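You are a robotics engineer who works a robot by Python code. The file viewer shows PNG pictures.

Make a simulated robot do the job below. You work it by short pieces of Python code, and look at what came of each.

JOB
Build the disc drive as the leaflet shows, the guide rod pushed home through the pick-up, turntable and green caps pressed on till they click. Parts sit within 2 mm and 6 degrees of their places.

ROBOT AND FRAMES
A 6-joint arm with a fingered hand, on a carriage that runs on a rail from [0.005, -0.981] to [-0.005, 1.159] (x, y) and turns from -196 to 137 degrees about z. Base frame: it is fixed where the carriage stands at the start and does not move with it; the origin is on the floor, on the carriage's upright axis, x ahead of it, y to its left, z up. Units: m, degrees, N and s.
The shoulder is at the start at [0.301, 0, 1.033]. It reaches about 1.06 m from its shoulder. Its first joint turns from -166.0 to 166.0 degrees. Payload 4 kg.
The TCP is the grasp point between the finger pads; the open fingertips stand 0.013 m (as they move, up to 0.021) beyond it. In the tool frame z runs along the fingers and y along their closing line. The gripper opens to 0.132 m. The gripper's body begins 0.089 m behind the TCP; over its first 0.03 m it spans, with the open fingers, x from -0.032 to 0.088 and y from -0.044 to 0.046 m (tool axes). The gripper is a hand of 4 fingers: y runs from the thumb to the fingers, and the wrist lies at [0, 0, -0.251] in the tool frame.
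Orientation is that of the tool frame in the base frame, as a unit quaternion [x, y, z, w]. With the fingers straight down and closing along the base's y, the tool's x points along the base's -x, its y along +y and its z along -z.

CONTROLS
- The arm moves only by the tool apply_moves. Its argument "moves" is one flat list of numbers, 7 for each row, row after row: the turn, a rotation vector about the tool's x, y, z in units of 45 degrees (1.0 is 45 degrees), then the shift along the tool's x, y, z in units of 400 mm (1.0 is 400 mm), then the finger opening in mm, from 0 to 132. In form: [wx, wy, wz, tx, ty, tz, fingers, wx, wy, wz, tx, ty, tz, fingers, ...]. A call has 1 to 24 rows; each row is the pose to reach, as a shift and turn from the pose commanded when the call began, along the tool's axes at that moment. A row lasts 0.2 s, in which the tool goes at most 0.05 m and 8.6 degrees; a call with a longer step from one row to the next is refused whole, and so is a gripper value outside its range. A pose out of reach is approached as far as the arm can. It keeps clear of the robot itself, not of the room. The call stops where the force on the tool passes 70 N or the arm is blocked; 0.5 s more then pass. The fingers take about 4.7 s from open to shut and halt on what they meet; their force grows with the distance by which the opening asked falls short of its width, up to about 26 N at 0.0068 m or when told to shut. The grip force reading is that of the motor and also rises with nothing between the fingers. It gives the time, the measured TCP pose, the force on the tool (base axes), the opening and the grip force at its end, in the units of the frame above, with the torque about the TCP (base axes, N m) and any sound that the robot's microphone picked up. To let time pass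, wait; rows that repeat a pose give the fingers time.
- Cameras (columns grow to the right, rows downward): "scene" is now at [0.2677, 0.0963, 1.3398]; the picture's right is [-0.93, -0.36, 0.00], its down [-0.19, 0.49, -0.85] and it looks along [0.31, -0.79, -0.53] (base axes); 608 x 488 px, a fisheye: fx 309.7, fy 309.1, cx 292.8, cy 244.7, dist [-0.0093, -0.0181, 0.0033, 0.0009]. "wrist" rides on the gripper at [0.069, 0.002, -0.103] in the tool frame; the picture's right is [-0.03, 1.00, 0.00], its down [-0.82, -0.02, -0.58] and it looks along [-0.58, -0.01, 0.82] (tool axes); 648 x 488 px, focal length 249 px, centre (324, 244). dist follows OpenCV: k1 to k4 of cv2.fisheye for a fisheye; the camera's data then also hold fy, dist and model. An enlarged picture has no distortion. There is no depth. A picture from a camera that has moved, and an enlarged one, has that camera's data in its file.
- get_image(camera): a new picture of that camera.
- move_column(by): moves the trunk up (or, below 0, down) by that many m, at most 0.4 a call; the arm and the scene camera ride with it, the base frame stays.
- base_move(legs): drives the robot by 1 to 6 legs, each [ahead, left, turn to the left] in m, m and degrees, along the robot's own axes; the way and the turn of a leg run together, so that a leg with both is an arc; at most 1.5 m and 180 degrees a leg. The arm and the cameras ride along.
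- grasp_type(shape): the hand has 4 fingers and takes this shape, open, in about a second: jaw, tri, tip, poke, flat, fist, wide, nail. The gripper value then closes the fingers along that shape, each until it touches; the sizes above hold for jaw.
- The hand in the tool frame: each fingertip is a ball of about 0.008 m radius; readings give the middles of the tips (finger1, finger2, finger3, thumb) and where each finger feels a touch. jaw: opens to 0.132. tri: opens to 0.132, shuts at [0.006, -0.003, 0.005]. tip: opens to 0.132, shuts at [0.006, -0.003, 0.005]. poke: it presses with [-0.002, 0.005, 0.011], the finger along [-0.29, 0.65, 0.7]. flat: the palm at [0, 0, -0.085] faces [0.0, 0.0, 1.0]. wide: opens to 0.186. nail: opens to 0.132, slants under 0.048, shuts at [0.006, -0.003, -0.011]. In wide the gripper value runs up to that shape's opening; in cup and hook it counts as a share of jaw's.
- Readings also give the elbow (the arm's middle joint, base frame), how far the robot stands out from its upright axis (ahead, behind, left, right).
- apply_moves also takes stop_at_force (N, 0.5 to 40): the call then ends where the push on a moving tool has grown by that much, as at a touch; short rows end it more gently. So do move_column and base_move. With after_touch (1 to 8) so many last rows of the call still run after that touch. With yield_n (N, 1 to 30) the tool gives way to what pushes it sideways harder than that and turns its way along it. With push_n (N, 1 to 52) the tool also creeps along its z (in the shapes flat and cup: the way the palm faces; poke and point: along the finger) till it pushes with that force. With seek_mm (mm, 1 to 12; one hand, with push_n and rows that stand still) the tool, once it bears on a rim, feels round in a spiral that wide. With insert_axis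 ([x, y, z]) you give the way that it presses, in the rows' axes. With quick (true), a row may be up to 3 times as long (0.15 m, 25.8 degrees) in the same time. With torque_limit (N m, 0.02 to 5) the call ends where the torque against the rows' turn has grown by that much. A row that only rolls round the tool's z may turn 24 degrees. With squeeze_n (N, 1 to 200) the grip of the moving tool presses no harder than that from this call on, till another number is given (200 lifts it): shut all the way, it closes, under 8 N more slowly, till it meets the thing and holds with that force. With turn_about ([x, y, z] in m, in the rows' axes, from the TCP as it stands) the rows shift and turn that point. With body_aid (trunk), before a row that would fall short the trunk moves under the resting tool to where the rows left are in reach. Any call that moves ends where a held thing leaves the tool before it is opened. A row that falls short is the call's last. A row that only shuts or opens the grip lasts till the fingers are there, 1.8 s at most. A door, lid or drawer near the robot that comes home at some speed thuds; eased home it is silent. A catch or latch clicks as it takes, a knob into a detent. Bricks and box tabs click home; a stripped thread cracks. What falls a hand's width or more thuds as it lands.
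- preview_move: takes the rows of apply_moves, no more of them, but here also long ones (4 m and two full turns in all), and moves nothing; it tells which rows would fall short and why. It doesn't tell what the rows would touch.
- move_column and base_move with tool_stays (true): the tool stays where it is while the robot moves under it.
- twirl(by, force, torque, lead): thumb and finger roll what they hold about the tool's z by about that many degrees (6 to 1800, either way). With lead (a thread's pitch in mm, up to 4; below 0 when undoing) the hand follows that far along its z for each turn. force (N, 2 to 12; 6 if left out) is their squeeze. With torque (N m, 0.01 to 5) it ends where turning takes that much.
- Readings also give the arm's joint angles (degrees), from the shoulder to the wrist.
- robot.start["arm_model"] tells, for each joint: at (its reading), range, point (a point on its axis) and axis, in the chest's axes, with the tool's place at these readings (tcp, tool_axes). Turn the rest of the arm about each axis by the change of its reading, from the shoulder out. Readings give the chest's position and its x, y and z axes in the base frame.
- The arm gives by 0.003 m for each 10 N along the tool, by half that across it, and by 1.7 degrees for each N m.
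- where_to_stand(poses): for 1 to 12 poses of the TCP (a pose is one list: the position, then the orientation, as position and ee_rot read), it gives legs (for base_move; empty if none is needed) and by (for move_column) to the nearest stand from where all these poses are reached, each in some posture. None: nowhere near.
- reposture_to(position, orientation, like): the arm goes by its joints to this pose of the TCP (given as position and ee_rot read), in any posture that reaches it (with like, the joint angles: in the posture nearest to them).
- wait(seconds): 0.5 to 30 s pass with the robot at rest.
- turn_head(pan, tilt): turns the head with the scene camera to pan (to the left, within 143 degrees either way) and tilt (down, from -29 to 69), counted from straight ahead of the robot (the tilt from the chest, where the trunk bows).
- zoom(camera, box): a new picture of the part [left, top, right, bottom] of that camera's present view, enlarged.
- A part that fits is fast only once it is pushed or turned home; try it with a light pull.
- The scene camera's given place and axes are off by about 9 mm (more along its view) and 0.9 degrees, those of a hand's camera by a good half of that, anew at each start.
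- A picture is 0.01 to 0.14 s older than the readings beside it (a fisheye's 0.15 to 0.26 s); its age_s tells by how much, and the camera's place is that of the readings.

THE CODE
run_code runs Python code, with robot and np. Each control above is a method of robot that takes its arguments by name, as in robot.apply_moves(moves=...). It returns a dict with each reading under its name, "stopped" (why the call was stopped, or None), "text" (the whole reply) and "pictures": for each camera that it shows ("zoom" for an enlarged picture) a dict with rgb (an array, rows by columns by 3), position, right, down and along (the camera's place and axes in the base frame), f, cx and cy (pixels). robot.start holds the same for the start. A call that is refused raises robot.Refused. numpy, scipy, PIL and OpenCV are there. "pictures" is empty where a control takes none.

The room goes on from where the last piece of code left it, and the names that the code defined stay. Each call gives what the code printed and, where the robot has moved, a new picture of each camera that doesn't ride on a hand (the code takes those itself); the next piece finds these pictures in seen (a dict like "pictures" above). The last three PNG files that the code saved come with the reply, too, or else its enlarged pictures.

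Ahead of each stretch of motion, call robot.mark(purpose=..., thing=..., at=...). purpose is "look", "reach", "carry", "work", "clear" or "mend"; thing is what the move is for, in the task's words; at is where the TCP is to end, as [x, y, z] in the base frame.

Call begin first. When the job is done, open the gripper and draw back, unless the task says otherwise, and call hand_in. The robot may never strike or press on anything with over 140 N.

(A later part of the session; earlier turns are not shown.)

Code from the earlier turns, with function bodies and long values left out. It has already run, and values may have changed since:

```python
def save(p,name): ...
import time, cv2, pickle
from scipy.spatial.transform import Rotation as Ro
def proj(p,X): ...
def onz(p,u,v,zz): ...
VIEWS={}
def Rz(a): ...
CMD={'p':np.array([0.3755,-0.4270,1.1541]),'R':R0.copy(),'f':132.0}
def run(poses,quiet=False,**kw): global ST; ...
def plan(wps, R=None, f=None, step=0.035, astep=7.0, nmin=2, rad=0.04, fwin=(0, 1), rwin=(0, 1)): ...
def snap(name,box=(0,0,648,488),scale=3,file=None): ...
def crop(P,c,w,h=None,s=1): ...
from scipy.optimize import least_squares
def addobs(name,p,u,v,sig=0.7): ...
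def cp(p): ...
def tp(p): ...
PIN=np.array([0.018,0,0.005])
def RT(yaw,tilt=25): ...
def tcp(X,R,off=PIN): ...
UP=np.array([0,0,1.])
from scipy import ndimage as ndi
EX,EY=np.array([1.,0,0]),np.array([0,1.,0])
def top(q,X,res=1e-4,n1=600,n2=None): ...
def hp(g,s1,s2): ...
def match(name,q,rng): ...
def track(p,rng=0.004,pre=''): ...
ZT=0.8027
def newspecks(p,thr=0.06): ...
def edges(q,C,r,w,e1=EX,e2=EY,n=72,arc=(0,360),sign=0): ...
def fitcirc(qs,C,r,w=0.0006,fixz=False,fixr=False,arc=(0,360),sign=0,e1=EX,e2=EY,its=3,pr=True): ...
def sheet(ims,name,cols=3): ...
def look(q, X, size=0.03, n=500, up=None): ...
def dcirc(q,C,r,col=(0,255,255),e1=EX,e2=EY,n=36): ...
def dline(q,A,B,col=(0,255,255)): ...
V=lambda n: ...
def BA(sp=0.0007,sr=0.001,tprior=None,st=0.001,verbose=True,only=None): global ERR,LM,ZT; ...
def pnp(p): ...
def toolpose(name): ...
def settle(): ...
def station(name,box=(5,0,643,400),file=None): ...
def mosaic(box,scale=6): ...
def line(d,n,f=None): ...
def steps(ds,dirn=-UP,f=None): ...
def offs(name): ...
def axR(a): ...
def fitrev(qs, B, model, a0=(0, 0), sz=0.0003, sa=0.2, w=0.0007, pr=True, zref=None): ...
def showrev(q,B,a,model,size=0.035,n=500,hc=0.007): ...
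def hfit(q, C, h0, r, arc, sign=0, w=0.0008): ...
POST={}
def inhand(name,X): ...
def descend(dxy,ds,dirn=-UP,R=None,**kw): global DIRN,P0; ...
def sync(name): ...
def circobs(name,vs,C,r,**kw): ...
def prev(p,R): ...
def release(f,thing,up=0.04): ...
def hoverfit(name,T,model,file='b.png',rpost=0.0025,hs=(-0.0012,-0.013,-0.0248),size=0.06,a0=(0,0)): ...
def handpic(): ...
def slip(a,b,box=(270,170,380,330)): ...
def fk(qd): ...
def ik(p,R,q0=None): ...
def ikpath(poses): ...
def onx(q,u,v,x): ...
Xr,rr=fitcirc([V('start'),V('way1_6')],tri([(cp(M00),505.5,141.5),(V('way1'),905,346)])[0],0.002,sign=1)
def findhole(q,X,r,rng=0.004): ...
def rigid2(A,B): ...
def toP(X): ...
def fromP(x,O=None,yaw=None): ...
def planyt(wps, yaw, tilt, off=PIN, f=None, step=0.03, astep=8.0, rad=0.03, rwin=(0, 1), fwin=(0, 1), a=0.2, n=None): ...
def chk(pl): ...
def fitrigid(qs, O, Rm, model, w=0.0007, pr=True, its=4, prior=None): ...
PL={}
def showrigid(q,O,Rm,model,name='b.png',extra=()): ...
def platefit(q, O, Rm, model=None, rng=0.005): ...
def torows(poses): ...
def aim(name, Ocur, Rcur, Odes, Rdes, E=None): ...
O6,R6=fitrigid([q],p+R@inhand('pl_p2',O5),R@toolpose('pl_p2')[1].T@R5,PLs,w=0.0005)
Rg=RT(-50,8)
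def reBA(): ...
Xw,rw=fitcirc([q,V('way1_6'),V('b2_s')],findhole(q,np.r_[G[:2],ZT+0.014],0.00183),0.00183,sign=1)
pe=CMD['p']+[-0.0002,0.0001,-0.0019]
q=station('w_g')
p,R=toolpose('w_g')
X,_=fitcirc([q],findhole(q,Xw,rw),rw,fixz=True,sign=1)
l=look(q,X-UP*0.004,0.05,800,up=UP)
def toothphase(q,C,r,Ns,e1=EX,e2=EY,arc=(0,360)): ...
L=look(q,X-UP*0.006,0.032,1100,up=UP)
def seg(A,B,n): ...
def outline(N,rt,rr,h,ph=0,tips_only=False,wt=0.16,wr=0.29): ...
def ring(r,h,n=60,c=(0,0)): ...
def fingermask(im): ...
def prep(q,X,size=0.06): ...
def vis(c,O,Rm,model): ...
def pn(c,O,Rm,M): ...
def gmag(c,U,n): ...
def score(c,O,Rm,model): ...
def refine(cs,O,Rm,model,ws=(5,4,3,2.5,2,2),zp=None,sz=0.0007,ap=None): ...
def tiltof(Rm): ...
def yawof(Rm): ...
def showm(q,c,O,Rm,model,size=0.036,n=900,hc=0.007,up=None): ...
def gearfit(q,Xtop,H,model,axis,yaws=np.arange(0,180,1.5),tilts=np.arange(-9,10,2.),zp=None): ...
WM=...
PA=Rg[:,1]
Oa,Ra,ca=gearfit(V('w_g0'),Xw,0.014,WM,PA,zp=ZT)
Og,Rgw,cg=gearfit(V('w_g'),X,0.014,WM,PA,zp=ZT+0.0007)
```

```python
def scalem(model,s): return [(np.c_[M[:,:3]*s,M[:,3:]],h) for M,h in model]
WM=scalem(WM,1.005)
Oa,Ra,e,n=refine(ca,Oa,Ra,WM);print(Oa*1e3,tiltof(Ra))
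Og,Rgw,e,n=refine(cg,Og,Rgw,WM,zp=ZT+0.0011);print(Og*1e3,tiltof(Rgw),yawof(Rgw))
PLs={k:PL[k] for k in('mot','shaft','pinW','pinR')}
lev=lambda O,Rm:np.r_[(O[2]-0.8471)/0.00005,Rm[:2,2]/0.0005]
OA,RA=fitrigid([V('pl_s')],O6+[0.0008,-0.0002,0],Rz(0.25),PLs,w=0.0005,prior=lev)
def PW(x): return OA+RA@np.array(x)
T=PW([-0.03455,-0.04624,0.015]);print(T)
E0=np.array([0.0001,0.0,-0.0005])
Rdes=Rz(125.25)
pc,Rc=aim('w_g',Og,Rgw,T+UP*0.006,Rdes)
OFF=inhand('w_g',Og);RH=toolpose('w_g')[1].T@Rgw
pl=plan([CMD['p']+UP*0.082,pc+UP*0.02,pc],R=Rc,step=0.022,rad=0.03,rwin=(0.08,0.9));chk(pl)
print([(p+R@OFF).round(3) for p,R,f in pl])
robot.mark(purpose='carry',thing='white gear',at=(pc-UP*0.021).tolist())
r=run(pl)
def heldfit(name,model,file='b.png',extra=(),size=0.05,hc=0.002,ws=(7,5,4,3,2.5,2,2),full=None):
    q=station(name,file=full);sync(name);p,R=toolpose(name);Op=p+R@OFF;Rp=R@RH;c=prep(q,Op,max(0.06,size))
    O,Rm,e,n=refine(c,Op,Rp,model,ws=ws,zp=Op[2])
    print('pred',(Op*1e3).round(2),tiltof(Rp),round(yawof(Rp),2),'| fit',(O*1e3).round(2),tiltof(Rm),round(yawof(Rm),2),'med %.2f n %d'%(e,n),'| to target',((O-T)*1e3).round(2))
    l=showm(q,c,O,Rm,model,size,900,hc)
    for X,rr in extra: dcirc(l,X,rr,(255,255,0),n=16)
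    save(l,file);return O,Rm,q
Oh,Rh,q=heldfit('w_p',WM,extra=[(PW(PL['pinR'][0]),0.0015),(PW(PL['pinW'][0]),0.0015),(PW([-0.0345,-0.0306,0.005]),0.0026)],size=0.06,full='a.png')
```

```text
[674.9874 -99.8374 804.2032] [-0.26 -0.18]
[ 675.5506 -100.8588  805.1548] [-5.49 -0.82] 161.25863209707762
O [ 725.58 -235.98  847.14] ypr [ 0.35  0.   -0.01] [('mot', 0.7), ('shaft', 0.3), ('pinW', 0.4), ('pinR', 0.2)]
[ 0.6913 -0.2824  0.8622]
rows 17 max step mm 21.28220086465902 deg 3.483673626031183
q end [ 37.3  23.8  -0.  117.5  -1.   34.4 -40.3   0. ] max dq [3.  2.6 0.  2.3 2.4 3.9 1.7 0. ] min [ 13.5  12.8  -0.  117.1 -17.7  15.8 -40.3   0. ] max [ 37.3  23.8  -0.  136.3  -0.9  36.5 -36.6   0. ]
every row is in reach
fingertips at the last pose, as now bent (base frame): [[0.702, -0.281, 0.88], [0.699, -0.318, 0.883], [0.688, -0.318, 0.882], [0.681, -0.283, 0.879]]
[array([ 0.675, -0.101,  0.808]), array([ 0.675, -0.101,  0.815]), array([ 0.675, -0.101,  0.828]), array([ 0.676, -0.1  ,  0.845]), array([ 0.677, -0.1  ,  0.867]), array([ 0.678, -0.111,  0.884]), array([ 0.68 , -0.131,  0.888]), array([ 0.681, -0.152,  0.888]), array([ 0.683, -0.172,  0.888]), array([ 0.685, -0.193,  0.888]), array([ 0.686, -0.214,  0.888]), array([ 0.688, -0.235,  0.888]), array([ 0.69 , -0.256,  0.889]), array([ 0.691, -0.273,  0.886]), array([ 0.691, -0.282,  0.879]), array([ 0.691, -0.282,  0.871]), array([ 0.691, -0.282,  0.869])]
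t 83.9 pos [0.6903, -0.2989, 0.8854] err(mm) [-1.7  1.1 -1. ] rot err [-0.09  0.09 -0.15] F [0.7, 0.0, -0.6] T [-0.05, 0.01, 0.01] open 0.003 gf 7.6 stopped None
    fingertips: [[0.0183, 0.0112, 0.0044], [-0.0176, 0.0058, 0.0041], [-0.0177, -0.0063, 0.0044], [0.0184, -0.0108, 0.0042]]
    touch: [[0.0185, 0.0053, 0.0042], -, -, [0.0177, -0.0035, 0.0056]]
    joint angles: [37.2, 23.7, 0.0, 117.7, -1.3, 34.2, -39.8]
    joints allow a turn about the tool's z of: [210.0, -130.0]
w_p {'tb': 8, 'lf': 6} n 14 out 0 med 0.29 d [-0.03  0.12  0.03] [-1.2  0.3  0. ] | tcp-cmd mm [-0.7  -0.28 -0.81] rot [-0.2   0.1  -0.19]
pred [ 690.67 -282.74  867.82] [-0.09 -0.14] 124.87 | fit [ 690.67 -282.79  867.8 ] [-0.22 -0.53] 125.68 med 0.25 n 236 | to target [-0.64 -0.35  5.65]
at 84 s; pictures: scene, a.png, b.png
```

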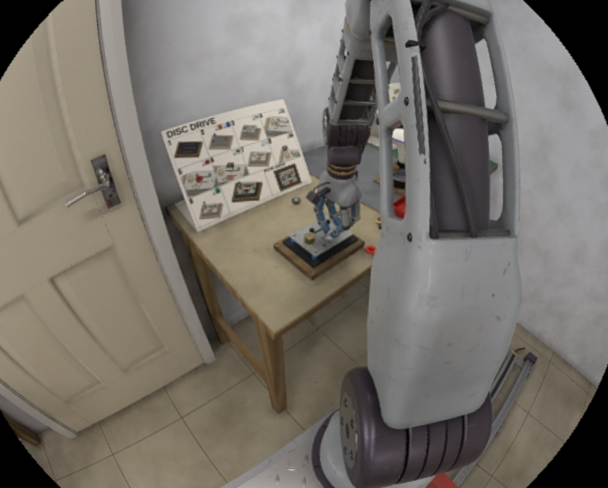

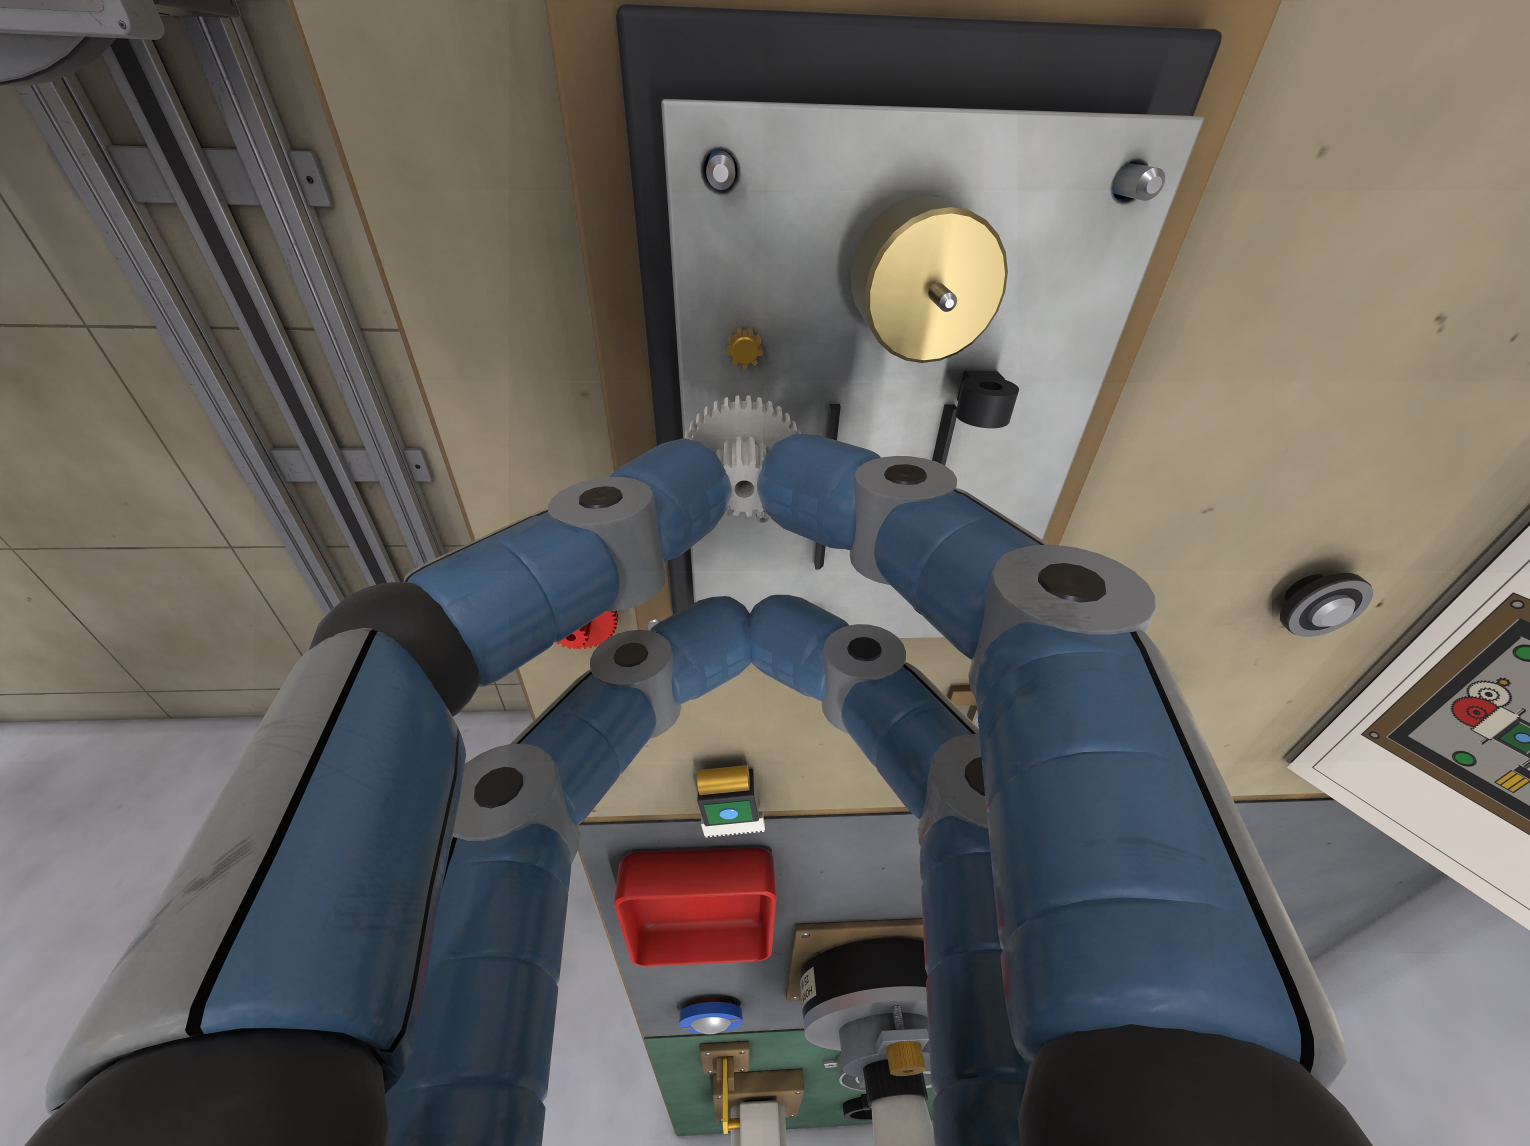

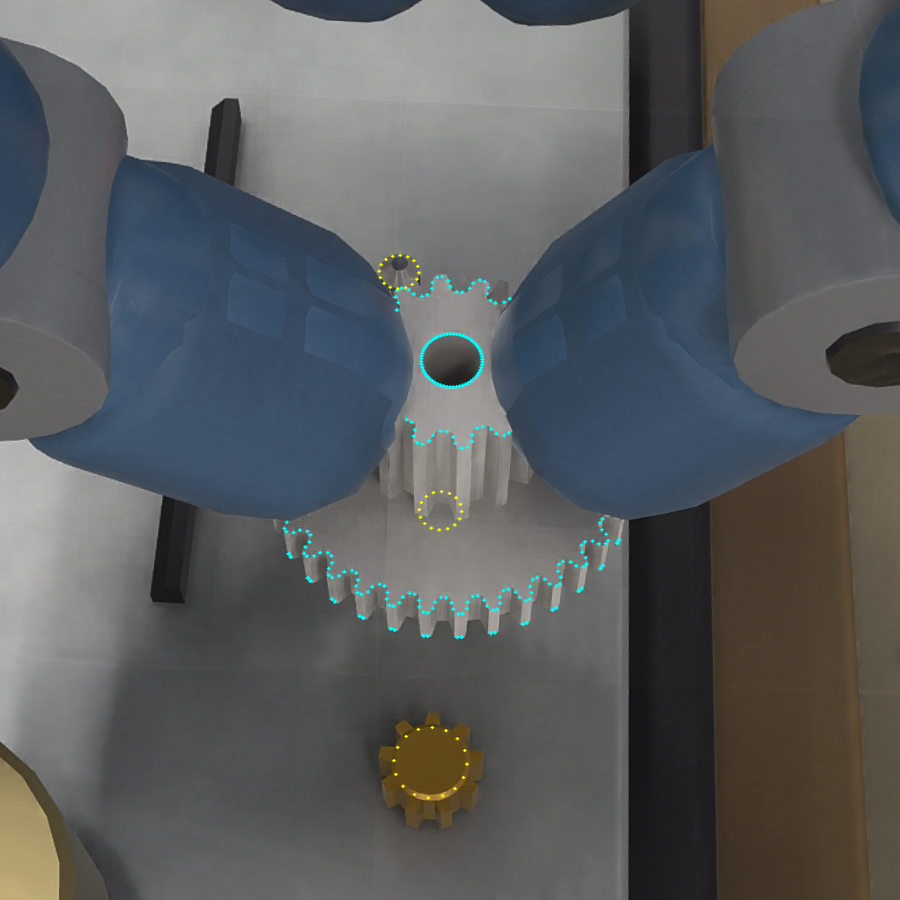

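```python
def trypost(P):
    q=cp(P);k=0
    for n in POSTVIS:
        X=POST[n]
        if (X-q['position'])@q['along']<0.03: continue
        u=proj(q,X);h,w=q['rgb'].shape[:2]
        if not(60<u[0]<w-60 and 60<u[1]<h-60): continue
        c,_=fitcirc([q],X,0.00252,w=0.0005,fixz=True,fixr=True,pr=False)
        e=edges(q,c,0.00252,0.0004);d=np.array([np.linalg.norm(onz(q,*x,c[2])-c)-0.00252 for x in e])
        if (np.abs(d)<0.0001).mean()>0.7 and np.linalg.norm(c-X)<0.0007: addobs(n,P,*proj(q,c),sig=0.5);k+=1
    return k
POSTVIS=list(POST)
def station(name,box=(5,0,643,400),file=None):
    settle();P=snap(name,box,6);n=track(P);s=pnp(P);n['post']=trypost(P)
    if n['post']: s=pnp(P)
    p,R=toolpose(name)
    print(name,n,s,'| tcp-cmd mm',np.round((p-CMD['p'])*1e3,2),'rot',Ro.from_matrix(R@CMD['R'].T).as_rotvec(degrees=True).round(2))
    if file: save(cv2.resize(P['rgb'],None,fx=0.4,fy=0.4,interpolation=cv2.INTER_AREA),file)
    return cp(P)
def rehold(name,O,Rm):
    global OFF,RH
    OFF=inhand(name,O);RH=toolpose(name)[1].T@Rm
print(trypost(VIEWS['w_p']),pnp(VIEWS['w_p']))
PL['pinion']=(np.array([-0.0345,-0.0306,0.005]),0.0024,0,(0,360))
fitrigid([V('w_p')],OA,RA,{k:PL[k] for k in('mot','shaft','pinR')},w=0.0005,prior=lev)
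rehold('w_p',Oh,Rh)
r=descend([0.3,0.15],[1.5,2,1.2,0.4])
Oh,Rh,q=heldfit('w_p2',WM,extra=[(PW(PL['pinR'][0]),0.0015),(PW(PL['pinW'][0]),0.0015)])
```

```text
2 n 16 out 0 med 0.38 d [-0.04  0.12  0.02] [-1.2  0.3 -0. ]
O [ 725.59 -236.02  847.16] ypr [ 0.3   0.01 -0.02] [('mot', 0.7), ('shaft', 0.1), ('pinR', 0.3)]
t 84.9 pos [0.6918, -0.2999, 0.8796] err(mm) [-0.5 -0.1 -1.7] rot err [-0.09  0.09 -0.15] F [0.5, -0.3, 0.7] T [0.01, -0.02, -0.05] open 0.003 gf 7.2 stopped None
    fingertips: [[0.0183, 0.0112, 0.0044], [-0.0176, 0.0058, 0.0041], [-0.0177, -0.0063, 0.0044], [0.0184, -0.0108, 0.0042]]
    touch: [[0.0186, 0.0051, 0.0052], -, -, [0.0178, -0.0041, 0.0048]]
    joint angles: [37.2, 24.2, 0.0, 117.9, -1.3, 33.6, -39.7]
    joints allow a turn about the tool's z of: [210.0, -130.0]
w_p2 {'tb': 9, 'lf': 5, 'post': 2} n 16 out 0 med 0.41 d [0.01 0.02 0.11] [ 0.9  1.2 -0.6] | tcp-cmd mm [-0.86 -0.37 -0.55] rot [-0.21  0.12 -0.19]
pred [ 690.83 -282.77  862.99] [-0.21 -0.51] 125.69 | fit [ 690.8  -282.71  862.99] [-0.27 -0.48] 125.64 med 0.25 n 239 | to target [-0.52 -0.28  0.84]
at 85 s; pictures: scene, b.png
```

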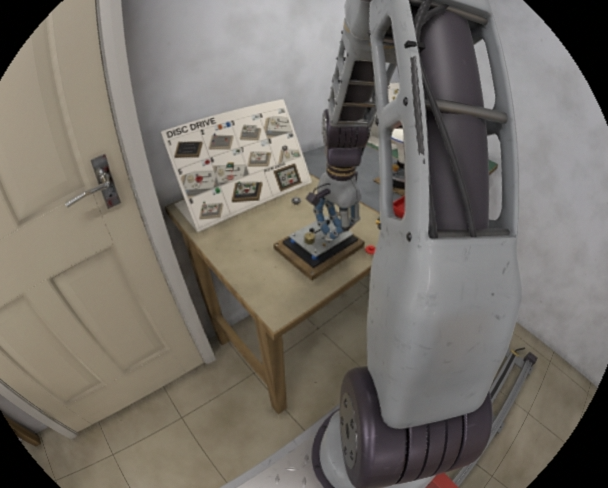

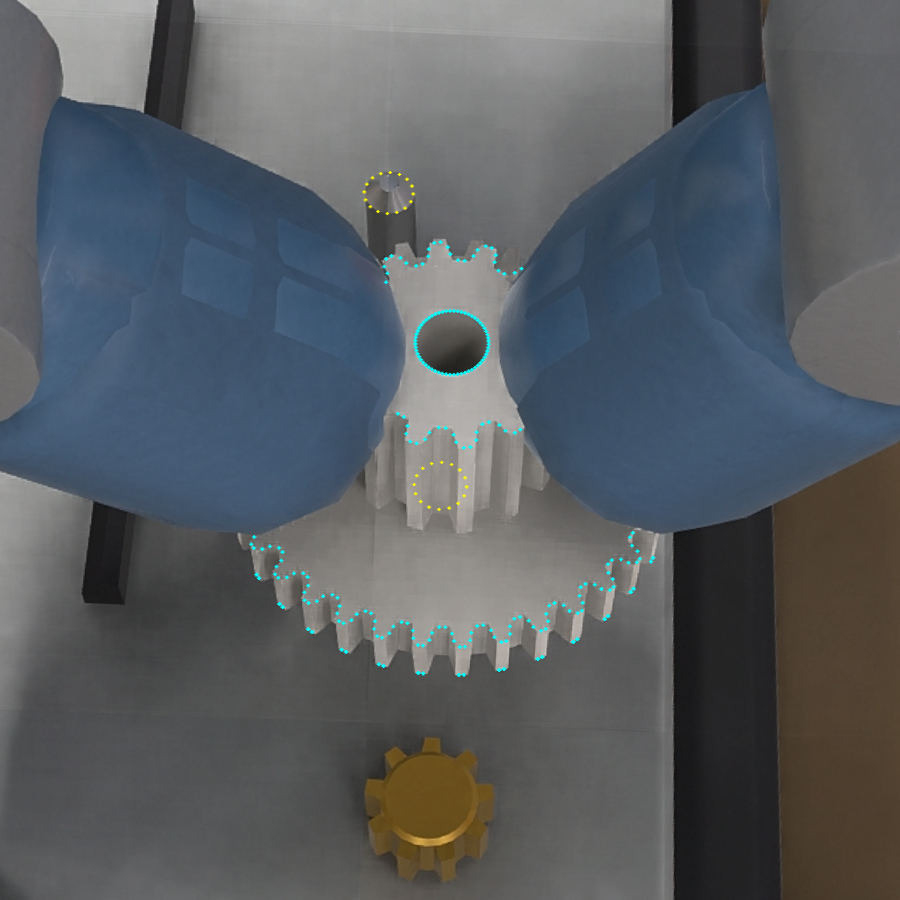

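```python
r=descend([0.5,0.25],[0.2,0.6,0.8,0.8,1,1.5,1.8,1.8,1.8,1.5,1.2,1,1,0.8,0.8,0.8],stop_at_force=3)
Oh,Rh,q=heldfit('w_s',WM[1:],extra=[(PW(PL['pinR'][0]),0.0015),(PW(PL['pinW'][0]),0.0015)],full='a.png')
```

```text
t 88.5 pos [0.6931, -0.2981, 0.8647] err(mm) [0. 0. 0.] rot err [-0.09  0.09 -0.15] F [0.2, 0.8, 0.5] T [0.06, -0.04, -0.02] open 0.0035 gf 7.4 stopped stopped in row 16: the force on the tool changed by as much as was asked; the commanded pose now lies on the row's line, as far along as the tool got
    fingertips: [[0.0181, 0.0102, 0.0055], [-0.0176, 0.0058, 0.0041], [-0.0177, -0.0063, 0.0044], [0.0184, -0.0108, 0.0042]]
    touch: [[0.0193, 0.0045, 0.0066], -, -, [0.0179, -0.005, 0.0055]]
    joint angles: [37.1, 25.9, 0.0, 118.3, -1.4, 31.5, -39.5]
    joints allow a turn about the tool's z of: [210.0, -130.0]
    stopped in row 16: the force on the tool changed by as much as was asked; the commanded pose now lies on the row's line, as far along as the tool got
w_s {'tb': 10, 'lf': 2, 'post': 2} n 14 out 0 med 0.42 d [0.   0.02 0.  ] [0.5 0.8 0.4] | tcp-cmd mm [-0.27 -0.19 -0.32] rot [-0.19  0.1  -0.19]
pred [ 691.93 -282.33  847.08] [-0.2  -0.53] 125.69 | fit [ 691.64 -282.25  847.25] [-0.36  0.07] 125.9 med 0.25 n 168 | to target [  0.33   0.18 -14.9 ]
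at 89 s; pictures: scene, a.png, b.png
```

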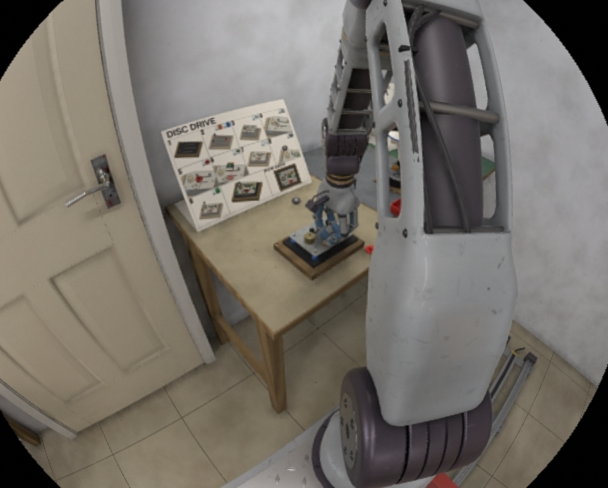

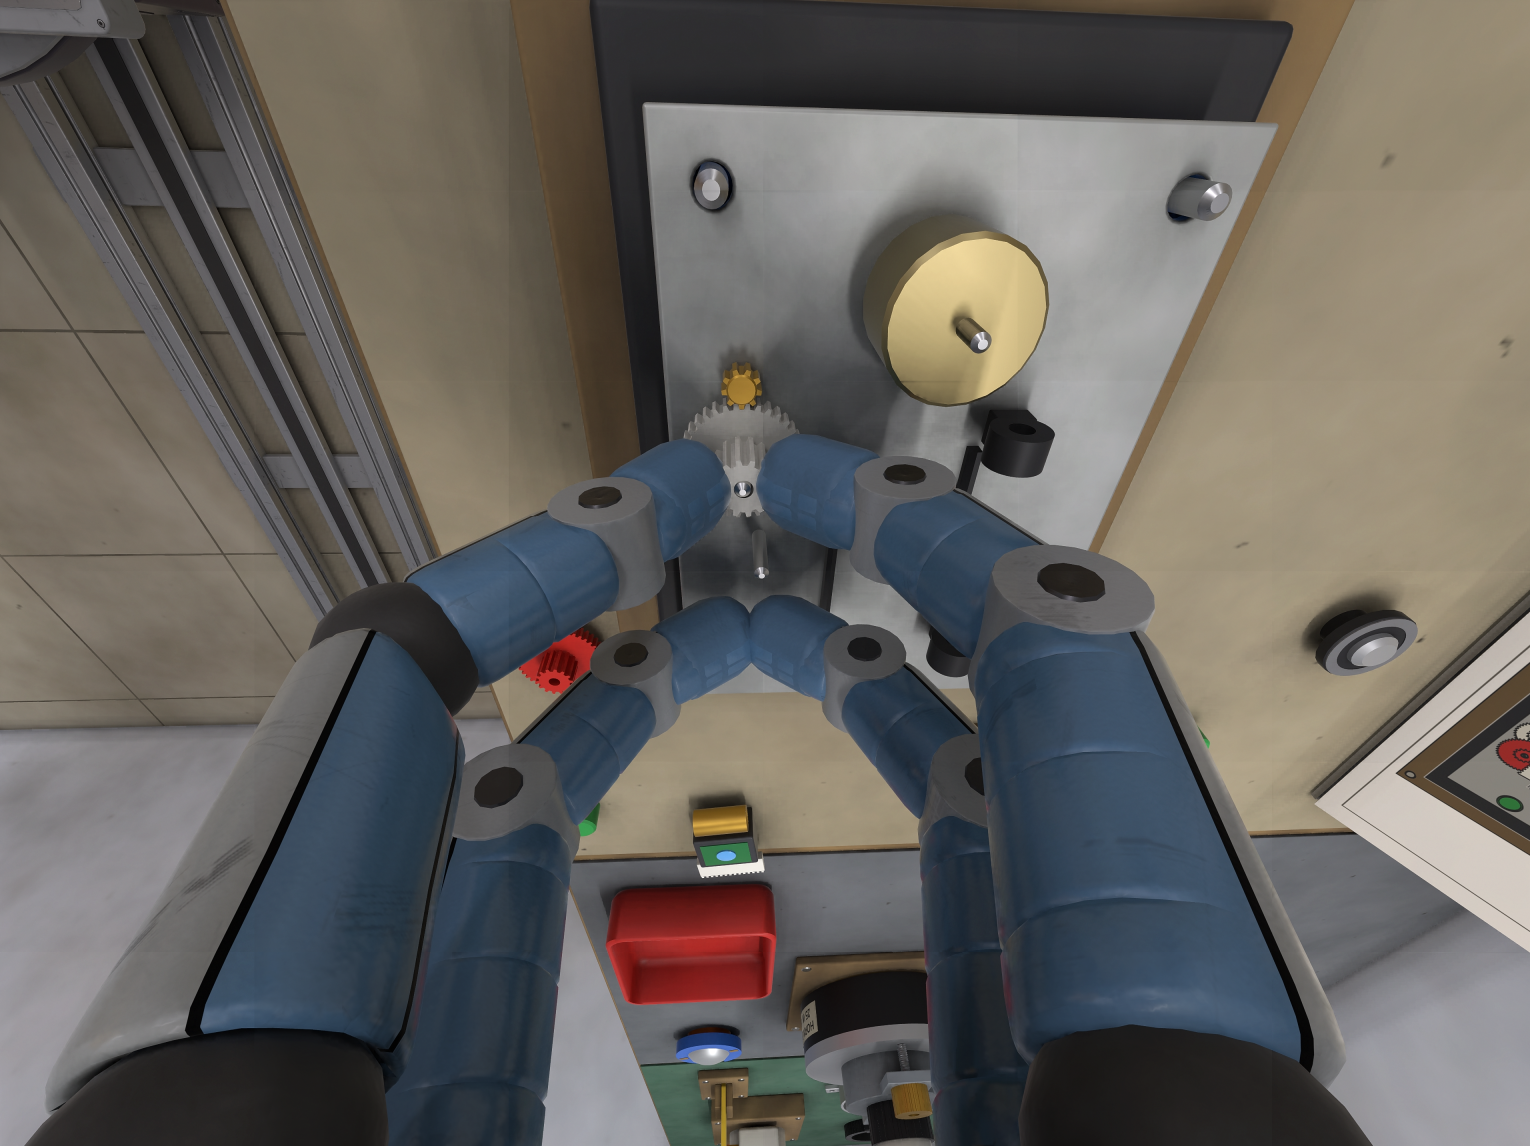

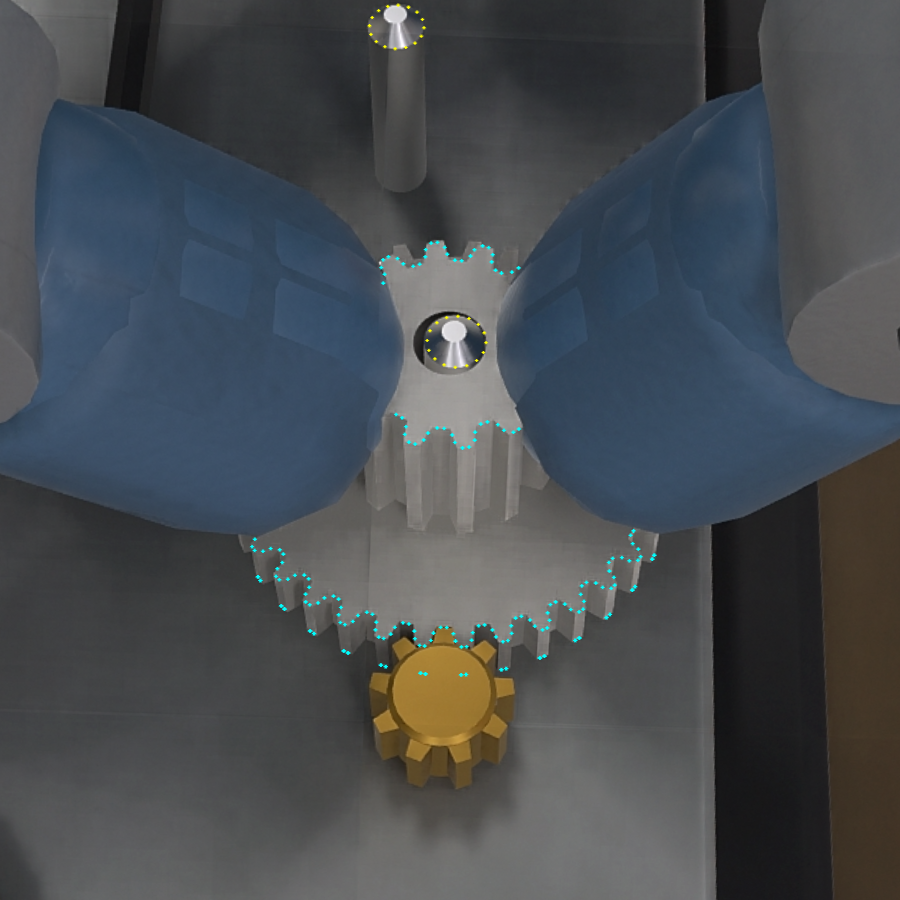

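```python
YW=yawof(Rh)
Xr,rr=fitcirc([V('start'),V('way1_6'),V('w_s')],Xr+[0.001,0,0],0.00185,sign=1);print(Xr[2]-ZT)
print('wood corner',onz(V('or_p'),526/.4,27/.4,ZT+0.018),'black',onz(V('or_p'),613/.4,146/.4,ZT+0.026))
Rg=RT(-135,9);G=np.r_[Xr[:2],ZT+0.0165]
CMD['f']=18
pl=plan([CMD['p']+UP*0.03,tcp(np.r_[G[:2],0.885],Rg),tcp(G+UP*0.018,Rg)-E0],R=Rg,step=0.018,rad=0.022,rwin=(0.2,0.85));CMD['f']=0
chk(pl);print([((p+R@PIN).round(3),(p+R@[-0.018,0,0.005]).round(3)) for p,R,f in pl])
release(18,'white gear',0.03)
robot.mark(purpose='reach',thing='red gear',at=tcp(G,Rg).tolist())
r=run(pl)
q=station('r_h',file='a.png')
Xr,rr=fitcirc([q,V('way1_6'),V('w_s')],findhole(q,Xr,0.00183),0.00183,sign=1);print(Xr[2]-ZT)
l=look(q,Xr-UP*0.008,0.042,800,up=UP);dcirc(l,Xr,rr);dcirc(l,Xr,0.006);dcirc(l,Xr-UP*0.009,0.0148);dcirc(l,Xr-UP*0.013,0.0148)
sheet([l['rgb'],top(q,Xr-UP*0.009,4.2e-5,800)],'b.png',2)
```

```text
circle [ 0.6302 -0.3776  0.8223] r mm 1.83 med px 0.12
0.01811593136818923
wood corner [ 0.6544 -0.3789  0.8221] black [ 0.6688 -0.3669  0.8301]
rows 15 max step mm 15.732540823962113 deg 6.7571653737089346
q end [ 46.4  30.5  -0.  114.1 -15.4  36.2  11.1   0. ] max dq [1.3 1.7 0.  0.9 2.1 1.4 7.4 0. ] min [ 37.2  23.1  -0.  113.5 -15.4  31.9 -41.7   0. ] max [ 46.5  30.5  -0.  118.1  -0.8  39.7  11.1   0. ]
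every row is in reach
fingertips at the last pose, as now bent (base frame): [[0.637, -0.384, 0.838], [0.61, -0.407, 0.845], [0.601, -0.398, 0.845], [0.623, -0.37, 0.838]]
[(array([ 0.692, -0.282,  0.861]), array([ 0.694, -0.318,  0.864])), (array([ 0.692, -0.282,  0.868]), array([ 0.694, -0.318,  0.87 ])), (array([ 0.691, -0.283,  0.878]), array([ 0.694, -0.319,  0.88 ])), (array([ 0.685, -0.291,  0.888]), array([ 0.687, -0.326,  0.89 ])), (array([ 0.676, -0.303,  0.889]), array([ 0.675, -0.339,  0.891])), (array([ 0.668, -0.315,  0.888]), array([ 0.663, -0.351,  0.891])), (array([ 0.66 , -0.328,  0.887]), array([ 0.651, -0.362,  0.891])), (array([ 0.652, -0.341,  0.887]), array([ 0.639, -0.374,  0.891])), (array([ 0.644, -0.354,  0.886]), array([ 0.627, -0.385,  0.891])), (array([ 0.636, -0.367,  0.884]), array([ 0.615, -0.396,  0.889])), (array([ 0.63 , -0.376,  0.873]), array([ 0.607, -0.402,  0.878])), (array([ 0.63 , -0.378,  0.858]), array([ 0.605, -0.403,  0.864])), (array([ 0.63 , -0.378,  0.848]), array([ 0.605, -0.403,  0.853])), (array([ 0.63 , -0.378,  0.841]), array([ 0.605, -0.403,  0.847])), (array([ 0.63 , -0.378,  0.839]), array([ 0.605, -0.403,  0.845]))]
t 93.4 pos [0.6193, -0.3893, 0.8464] err(mm) [ 1.2  0.3 -0.5] rot err [ 0.08  0.1  -0.06] F [-0.2, 0.5, -0.4] T [-0.01, -0.01, -0.01] open 0.0183 gf 0.0 stopped None
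    fingertips: [[0.018, 0.0171, 0.0045], [-0.0183, 0.0163, 0.0051], [-0.0181, -0.0166, 0.0045], [0.0186, -0.0173, 0.0051]]
    joint angles: [46.3, 30.5, 0.0, 114.0, -15.4, 36.5, 11.3]
    joints allow a turn about the tool's z of: [160.0, -180.0]
r_h {'tb': 2, 'post': 0} n 2 out 0 med 0.21 d [ 0.02 -0.   -0.03] [-0.2  0.2 -0. ] | tcp-cmd mm [-0.18  0.45  0.12] rot [ 0.06  0.18 -0.11]
circle [ 0.6302 -0.3772  0.8225] r mm 1.84 med px 0.60
0.01836853594983867
at 93 s; pictures: scene, a.png, b.png
```

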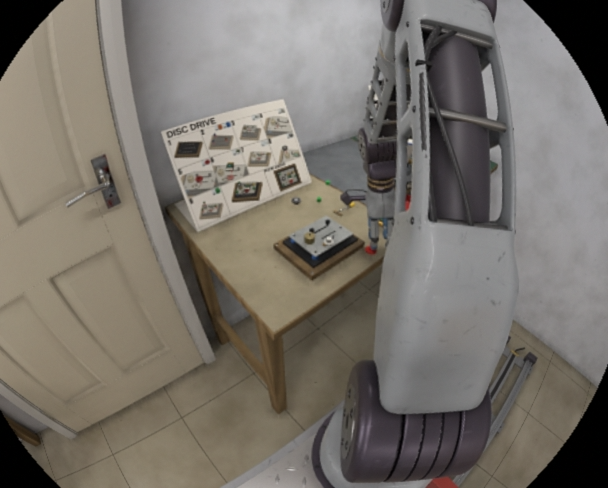

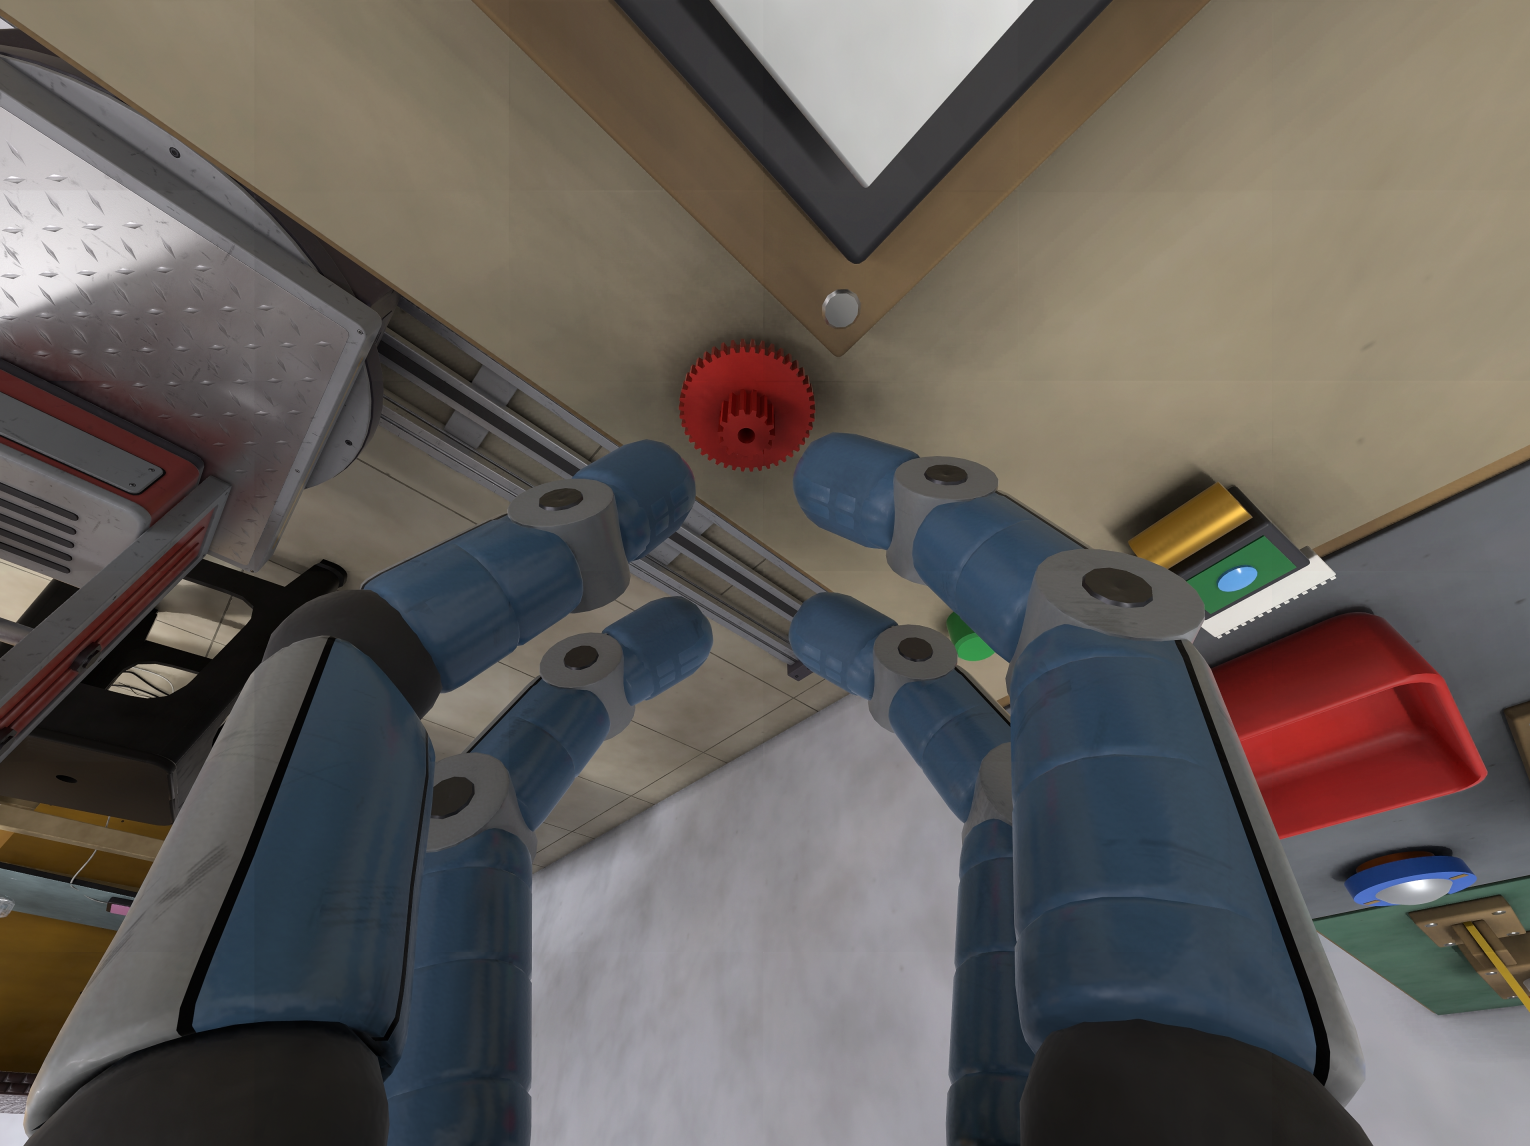

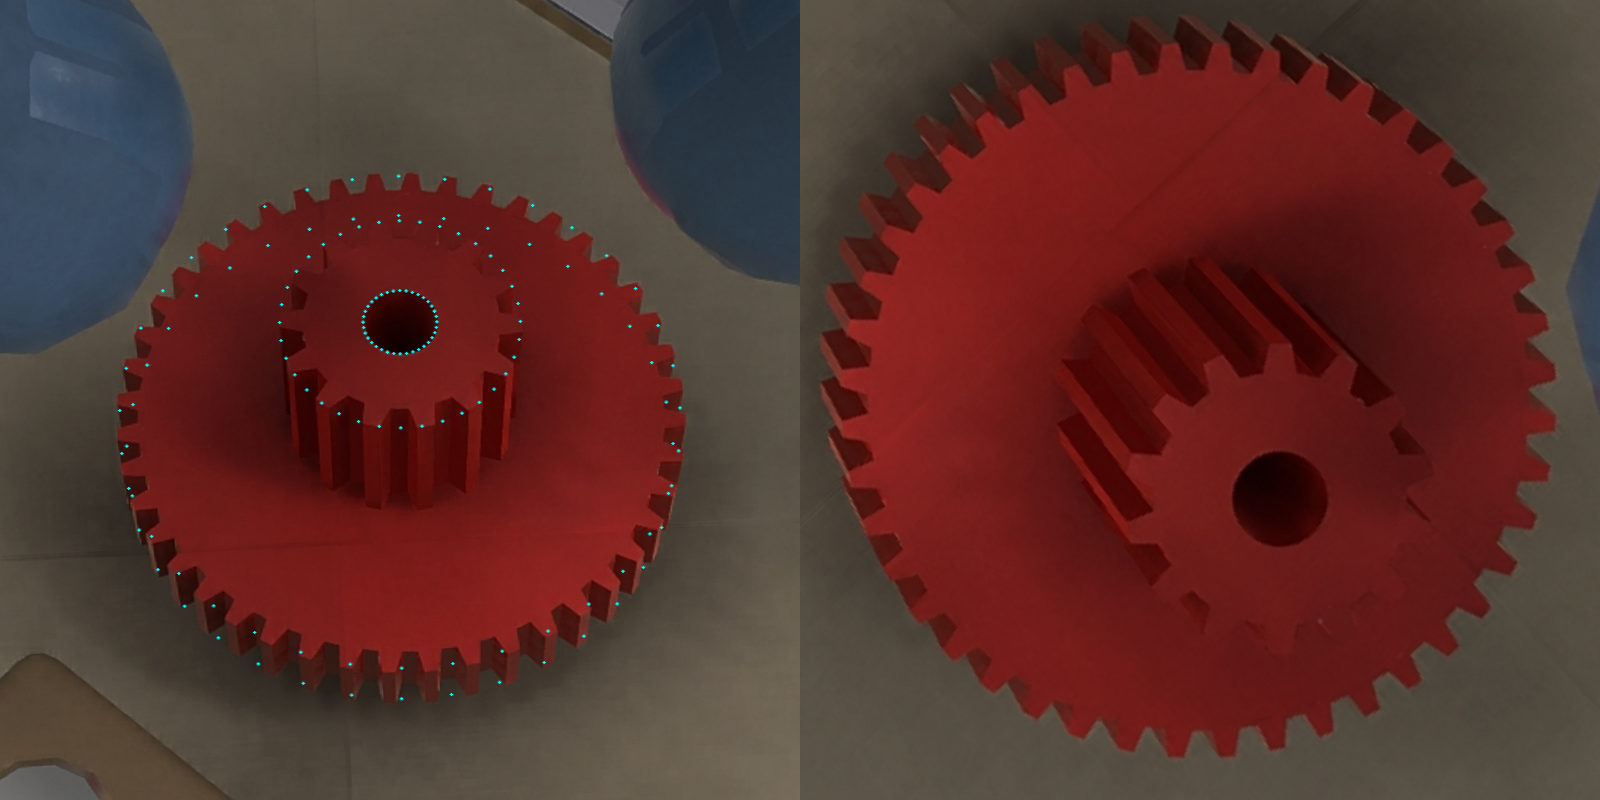

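```python
print(toothphase(V('way1_6'),Xr-UP*0.009,0.0144,range(40,50)))
Xr,rr=fitcirc([V('start'),V('way1_6'),V('w_s')],Xr,0.00185,sign=1)
def redm(hw=0.009,rt=0.015,hb=0.005): return [(ring(0.00185,0.018),None),(outline(14,0.006,0.0049,0.018),110),(outline(44,rt,rt-0.0011,hw),None),(outline(44,rt,rt-0.0011,hb,tips_only=True),65),(outline(44,rt,rt-0.0011,hb,tips_only=True),65),(outline(14,0.006,0.0049,hw,tips_only=True),60)]
RM=scalem(redm(),1.005);PA=Rg[:,1]
Oa,Ra,ca=gearfit(q,findhole(q,Xr,0.00183),0.018,RM,PA,tilts=[0],zp=ZT)
Ob,Rb,e,n=refine([prep(V('way1_6'),Xr),prep(V('start'),Xr)],np.r_[Xr[:2],ZT],Ra,RM);print(Ob*1e3,tiltof(Rb),yawof(Rb),e)
Oa,Ra,e,n=refine(ca,Oa,Ra,RM);print(Oa*1e3,tiltof(Ra),e)
save(showm(q,ca,Oa,Ra,RM,0.04,800,0.01),'a.png')
print('new specks',newspecks(VIEWS['r_h'],0.035),newspecks(VIEWS['or_s'],0.04),newspecks(VIEWS['or_p'],0.04))
for v in('start','way1_6','way2_6','or_p','or_s','w_p','w_s','r_h','pl_p'): print(v,track(VIEWS[v],0.002,'tb'))
SCR={'scrNR':[0.6608,-0.3733],'scrNL':[0.6602,-0.2035],'scrFR':[0.791,-0.3732],'scrFL':[0.7905,-0.203]}
c,rs=fitcirc([V(v) for v in('way1_6','or_p','or_s')],np.r_[SCR['scrNR'],0.8225],0.003,w=0.001,sign=-1)
circobs('scrNR',('way1_6','or_p','or_s','r_h'),c,rs,w=0.0008,sign=-1);RS=rs
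reBA();print(ERR['scrNR'],offs('r_h')*1e3)
q=V('r_h');ca=prep(q,Xr);Oa,Ra,e,n=refine(ca,Oa,Ra,RM,ws=(7,6,5,4,3,2,2));print(Oa*1e3,tiltof(Ra),e)
```

```text
[(40, np.float64(0.3), np.float64(3.73)), (41, np.float64(0.6), np.float64(-2.34)), (42, np.float64(0.8), np.float64(1.37)), (43, np.float64(4.7), np.float64(2.37)), (44, np.float64(6.7), np.float64(-3.2)), (45, np.float64(3.6), np.float64(2.56)), (46, np.float64(1.2), np.float64(0.38)), (47, np.float64(0.7), np.float64(-2.79)), (48, np.float64(0.6), np.float64(2.17)), (49, np.float64(0.1), np.float64(-1.59))]
circle [ 0.6302 -0.3776  0.8223] r mm 1.83 med px 0.13
bottom [ 630.04 -377.34  804.01] tilt [ 0.01 -0.02] yaw 78.25 score 3.95 med 0.25 n 518 [(np.float64(3.94), np.float64(127.4)), (np.float64(3.86), np.float64(53.7)), (np.float64(3.79), np.float64(4.6)), (np.float64(3.77), np.float64(21.0))]
[ 630.3081 -377.6089  804.1432] [-0.08 -0.1 ] 78.29519300897617 0.2576018260642448
[ 630.0369 -377.3451  804.0081] [ 0.01 -0.02] 0.25515185035137955
new specks 19 9 1
start {'tb': 32}
way1_6 {'tb': 34}
way2_6 {'tb': 31}
or_p {'tb': 22}
or_s {'tb': 22}
w_p {'tb': 12}
w_s {'tb': 15}
r_h {'tb': 21}
pl_p {'tb': 20}
circle [ 0.6612 -0.3731  0.8227] r mm 2.97 med px 0.39
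cost 554.9 nobs 1303 med 0.4 r deg [-0.4905 -0.3417  0.387 ] +- [0.0128 0.0357 0.0355] t(tool) mm [-0.7663  4.3999  4.6186] +- [0.1609 0.2405 0.2334] ZT 0.80405
dropped 7
cost 365.8 nobs 1274 med 0.39 r deg [-0.4905 -0.3405  0.3892] +- [0.013  0.0358 0.0356] t(tool) mm [-0.7659  4.4007  4.6187] +- [0.1609 0.2405 0.2334] ZT 0.80405
0.6338315127079674 [-0.1505 -0.0976 -0.1263]
[ 630.0905 -377.8079  803.7265] [0.02 0.01] 0.25243939946677413
at 93 s; pictures: a.png
```

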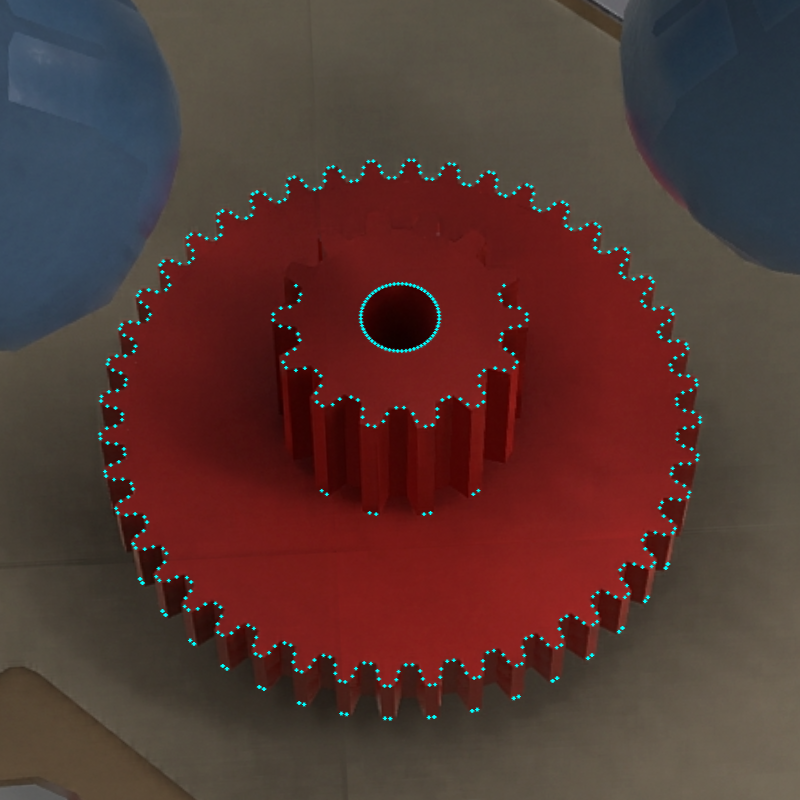

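```python
RM=scalem(redm(),1.003)
E0=np.array([-0.0002,-0.0002,-0.0004])
G=np.r_[0.63025,-0.37765,ZT+0.0183]
r=run(plan([tcp(G,Rg)-E0],step=0.006,f=15))
q=station('r_g0');p,R=toolpose('r_g0');ca=prep(q,Xr);Oa,Ra,e,n=refine(ca,Oa,Ra,RM,ws=(7,6,5,4,3,2,2));print(Oa*1e3,tiltof(Ra),e)
print('pinch - gear top',(p+R@PIN-Oa-UP*0.018)*1e3,Rz(-135).T@(p+R@PIN-Oa-UP*0.018)*1e3)
save(showm(q,ca,Oa,Ra,RM,0.05,800,0.01),'a.png')
```

```text
t 94.6 pos [0.6187, -0.3885, 0.8304] err(mm) [ 0.3  1.  -0.1] rot err [ 0.08  0.1  -0.06] F [-0.4, 0.2, -0.3] T [0.01, 0.0, -0.03] open 0.0149 gf 0.0 stopped None
    fingertips: [[0.018, 0.0152, 0.0052], [-0.0177, 0.0155, 0.0053], [-0.0179, -0.0159, 0.0057], [0.0179, -0.016, 0.0045]]
    joint angles: [46.3, 32.2, 0.0, 114.3, -16.2, 34.5, 12.2]
    joints allow a turn about the tool's z of: [160.0, -180.0]
r_g0 {'tb': 3, 'post': 0} n 2 out 0 med 0.45 d [-0.04  0.    0.09] [ 0.6 -0.3 -0.1] | tcp-cmd mm [-0.45 -0.5   0.02] rot [ 0.12  0.23 -0.02]
[ 630.0851 -377.7525  804.2348] [0.08 0.03] 0.2568734207677768
pinch - gear top [-0.1129 -0.1899  0.5114] [0.2141 0.0544 0.5114]
at 95 s; pictures: scene, a.png
```

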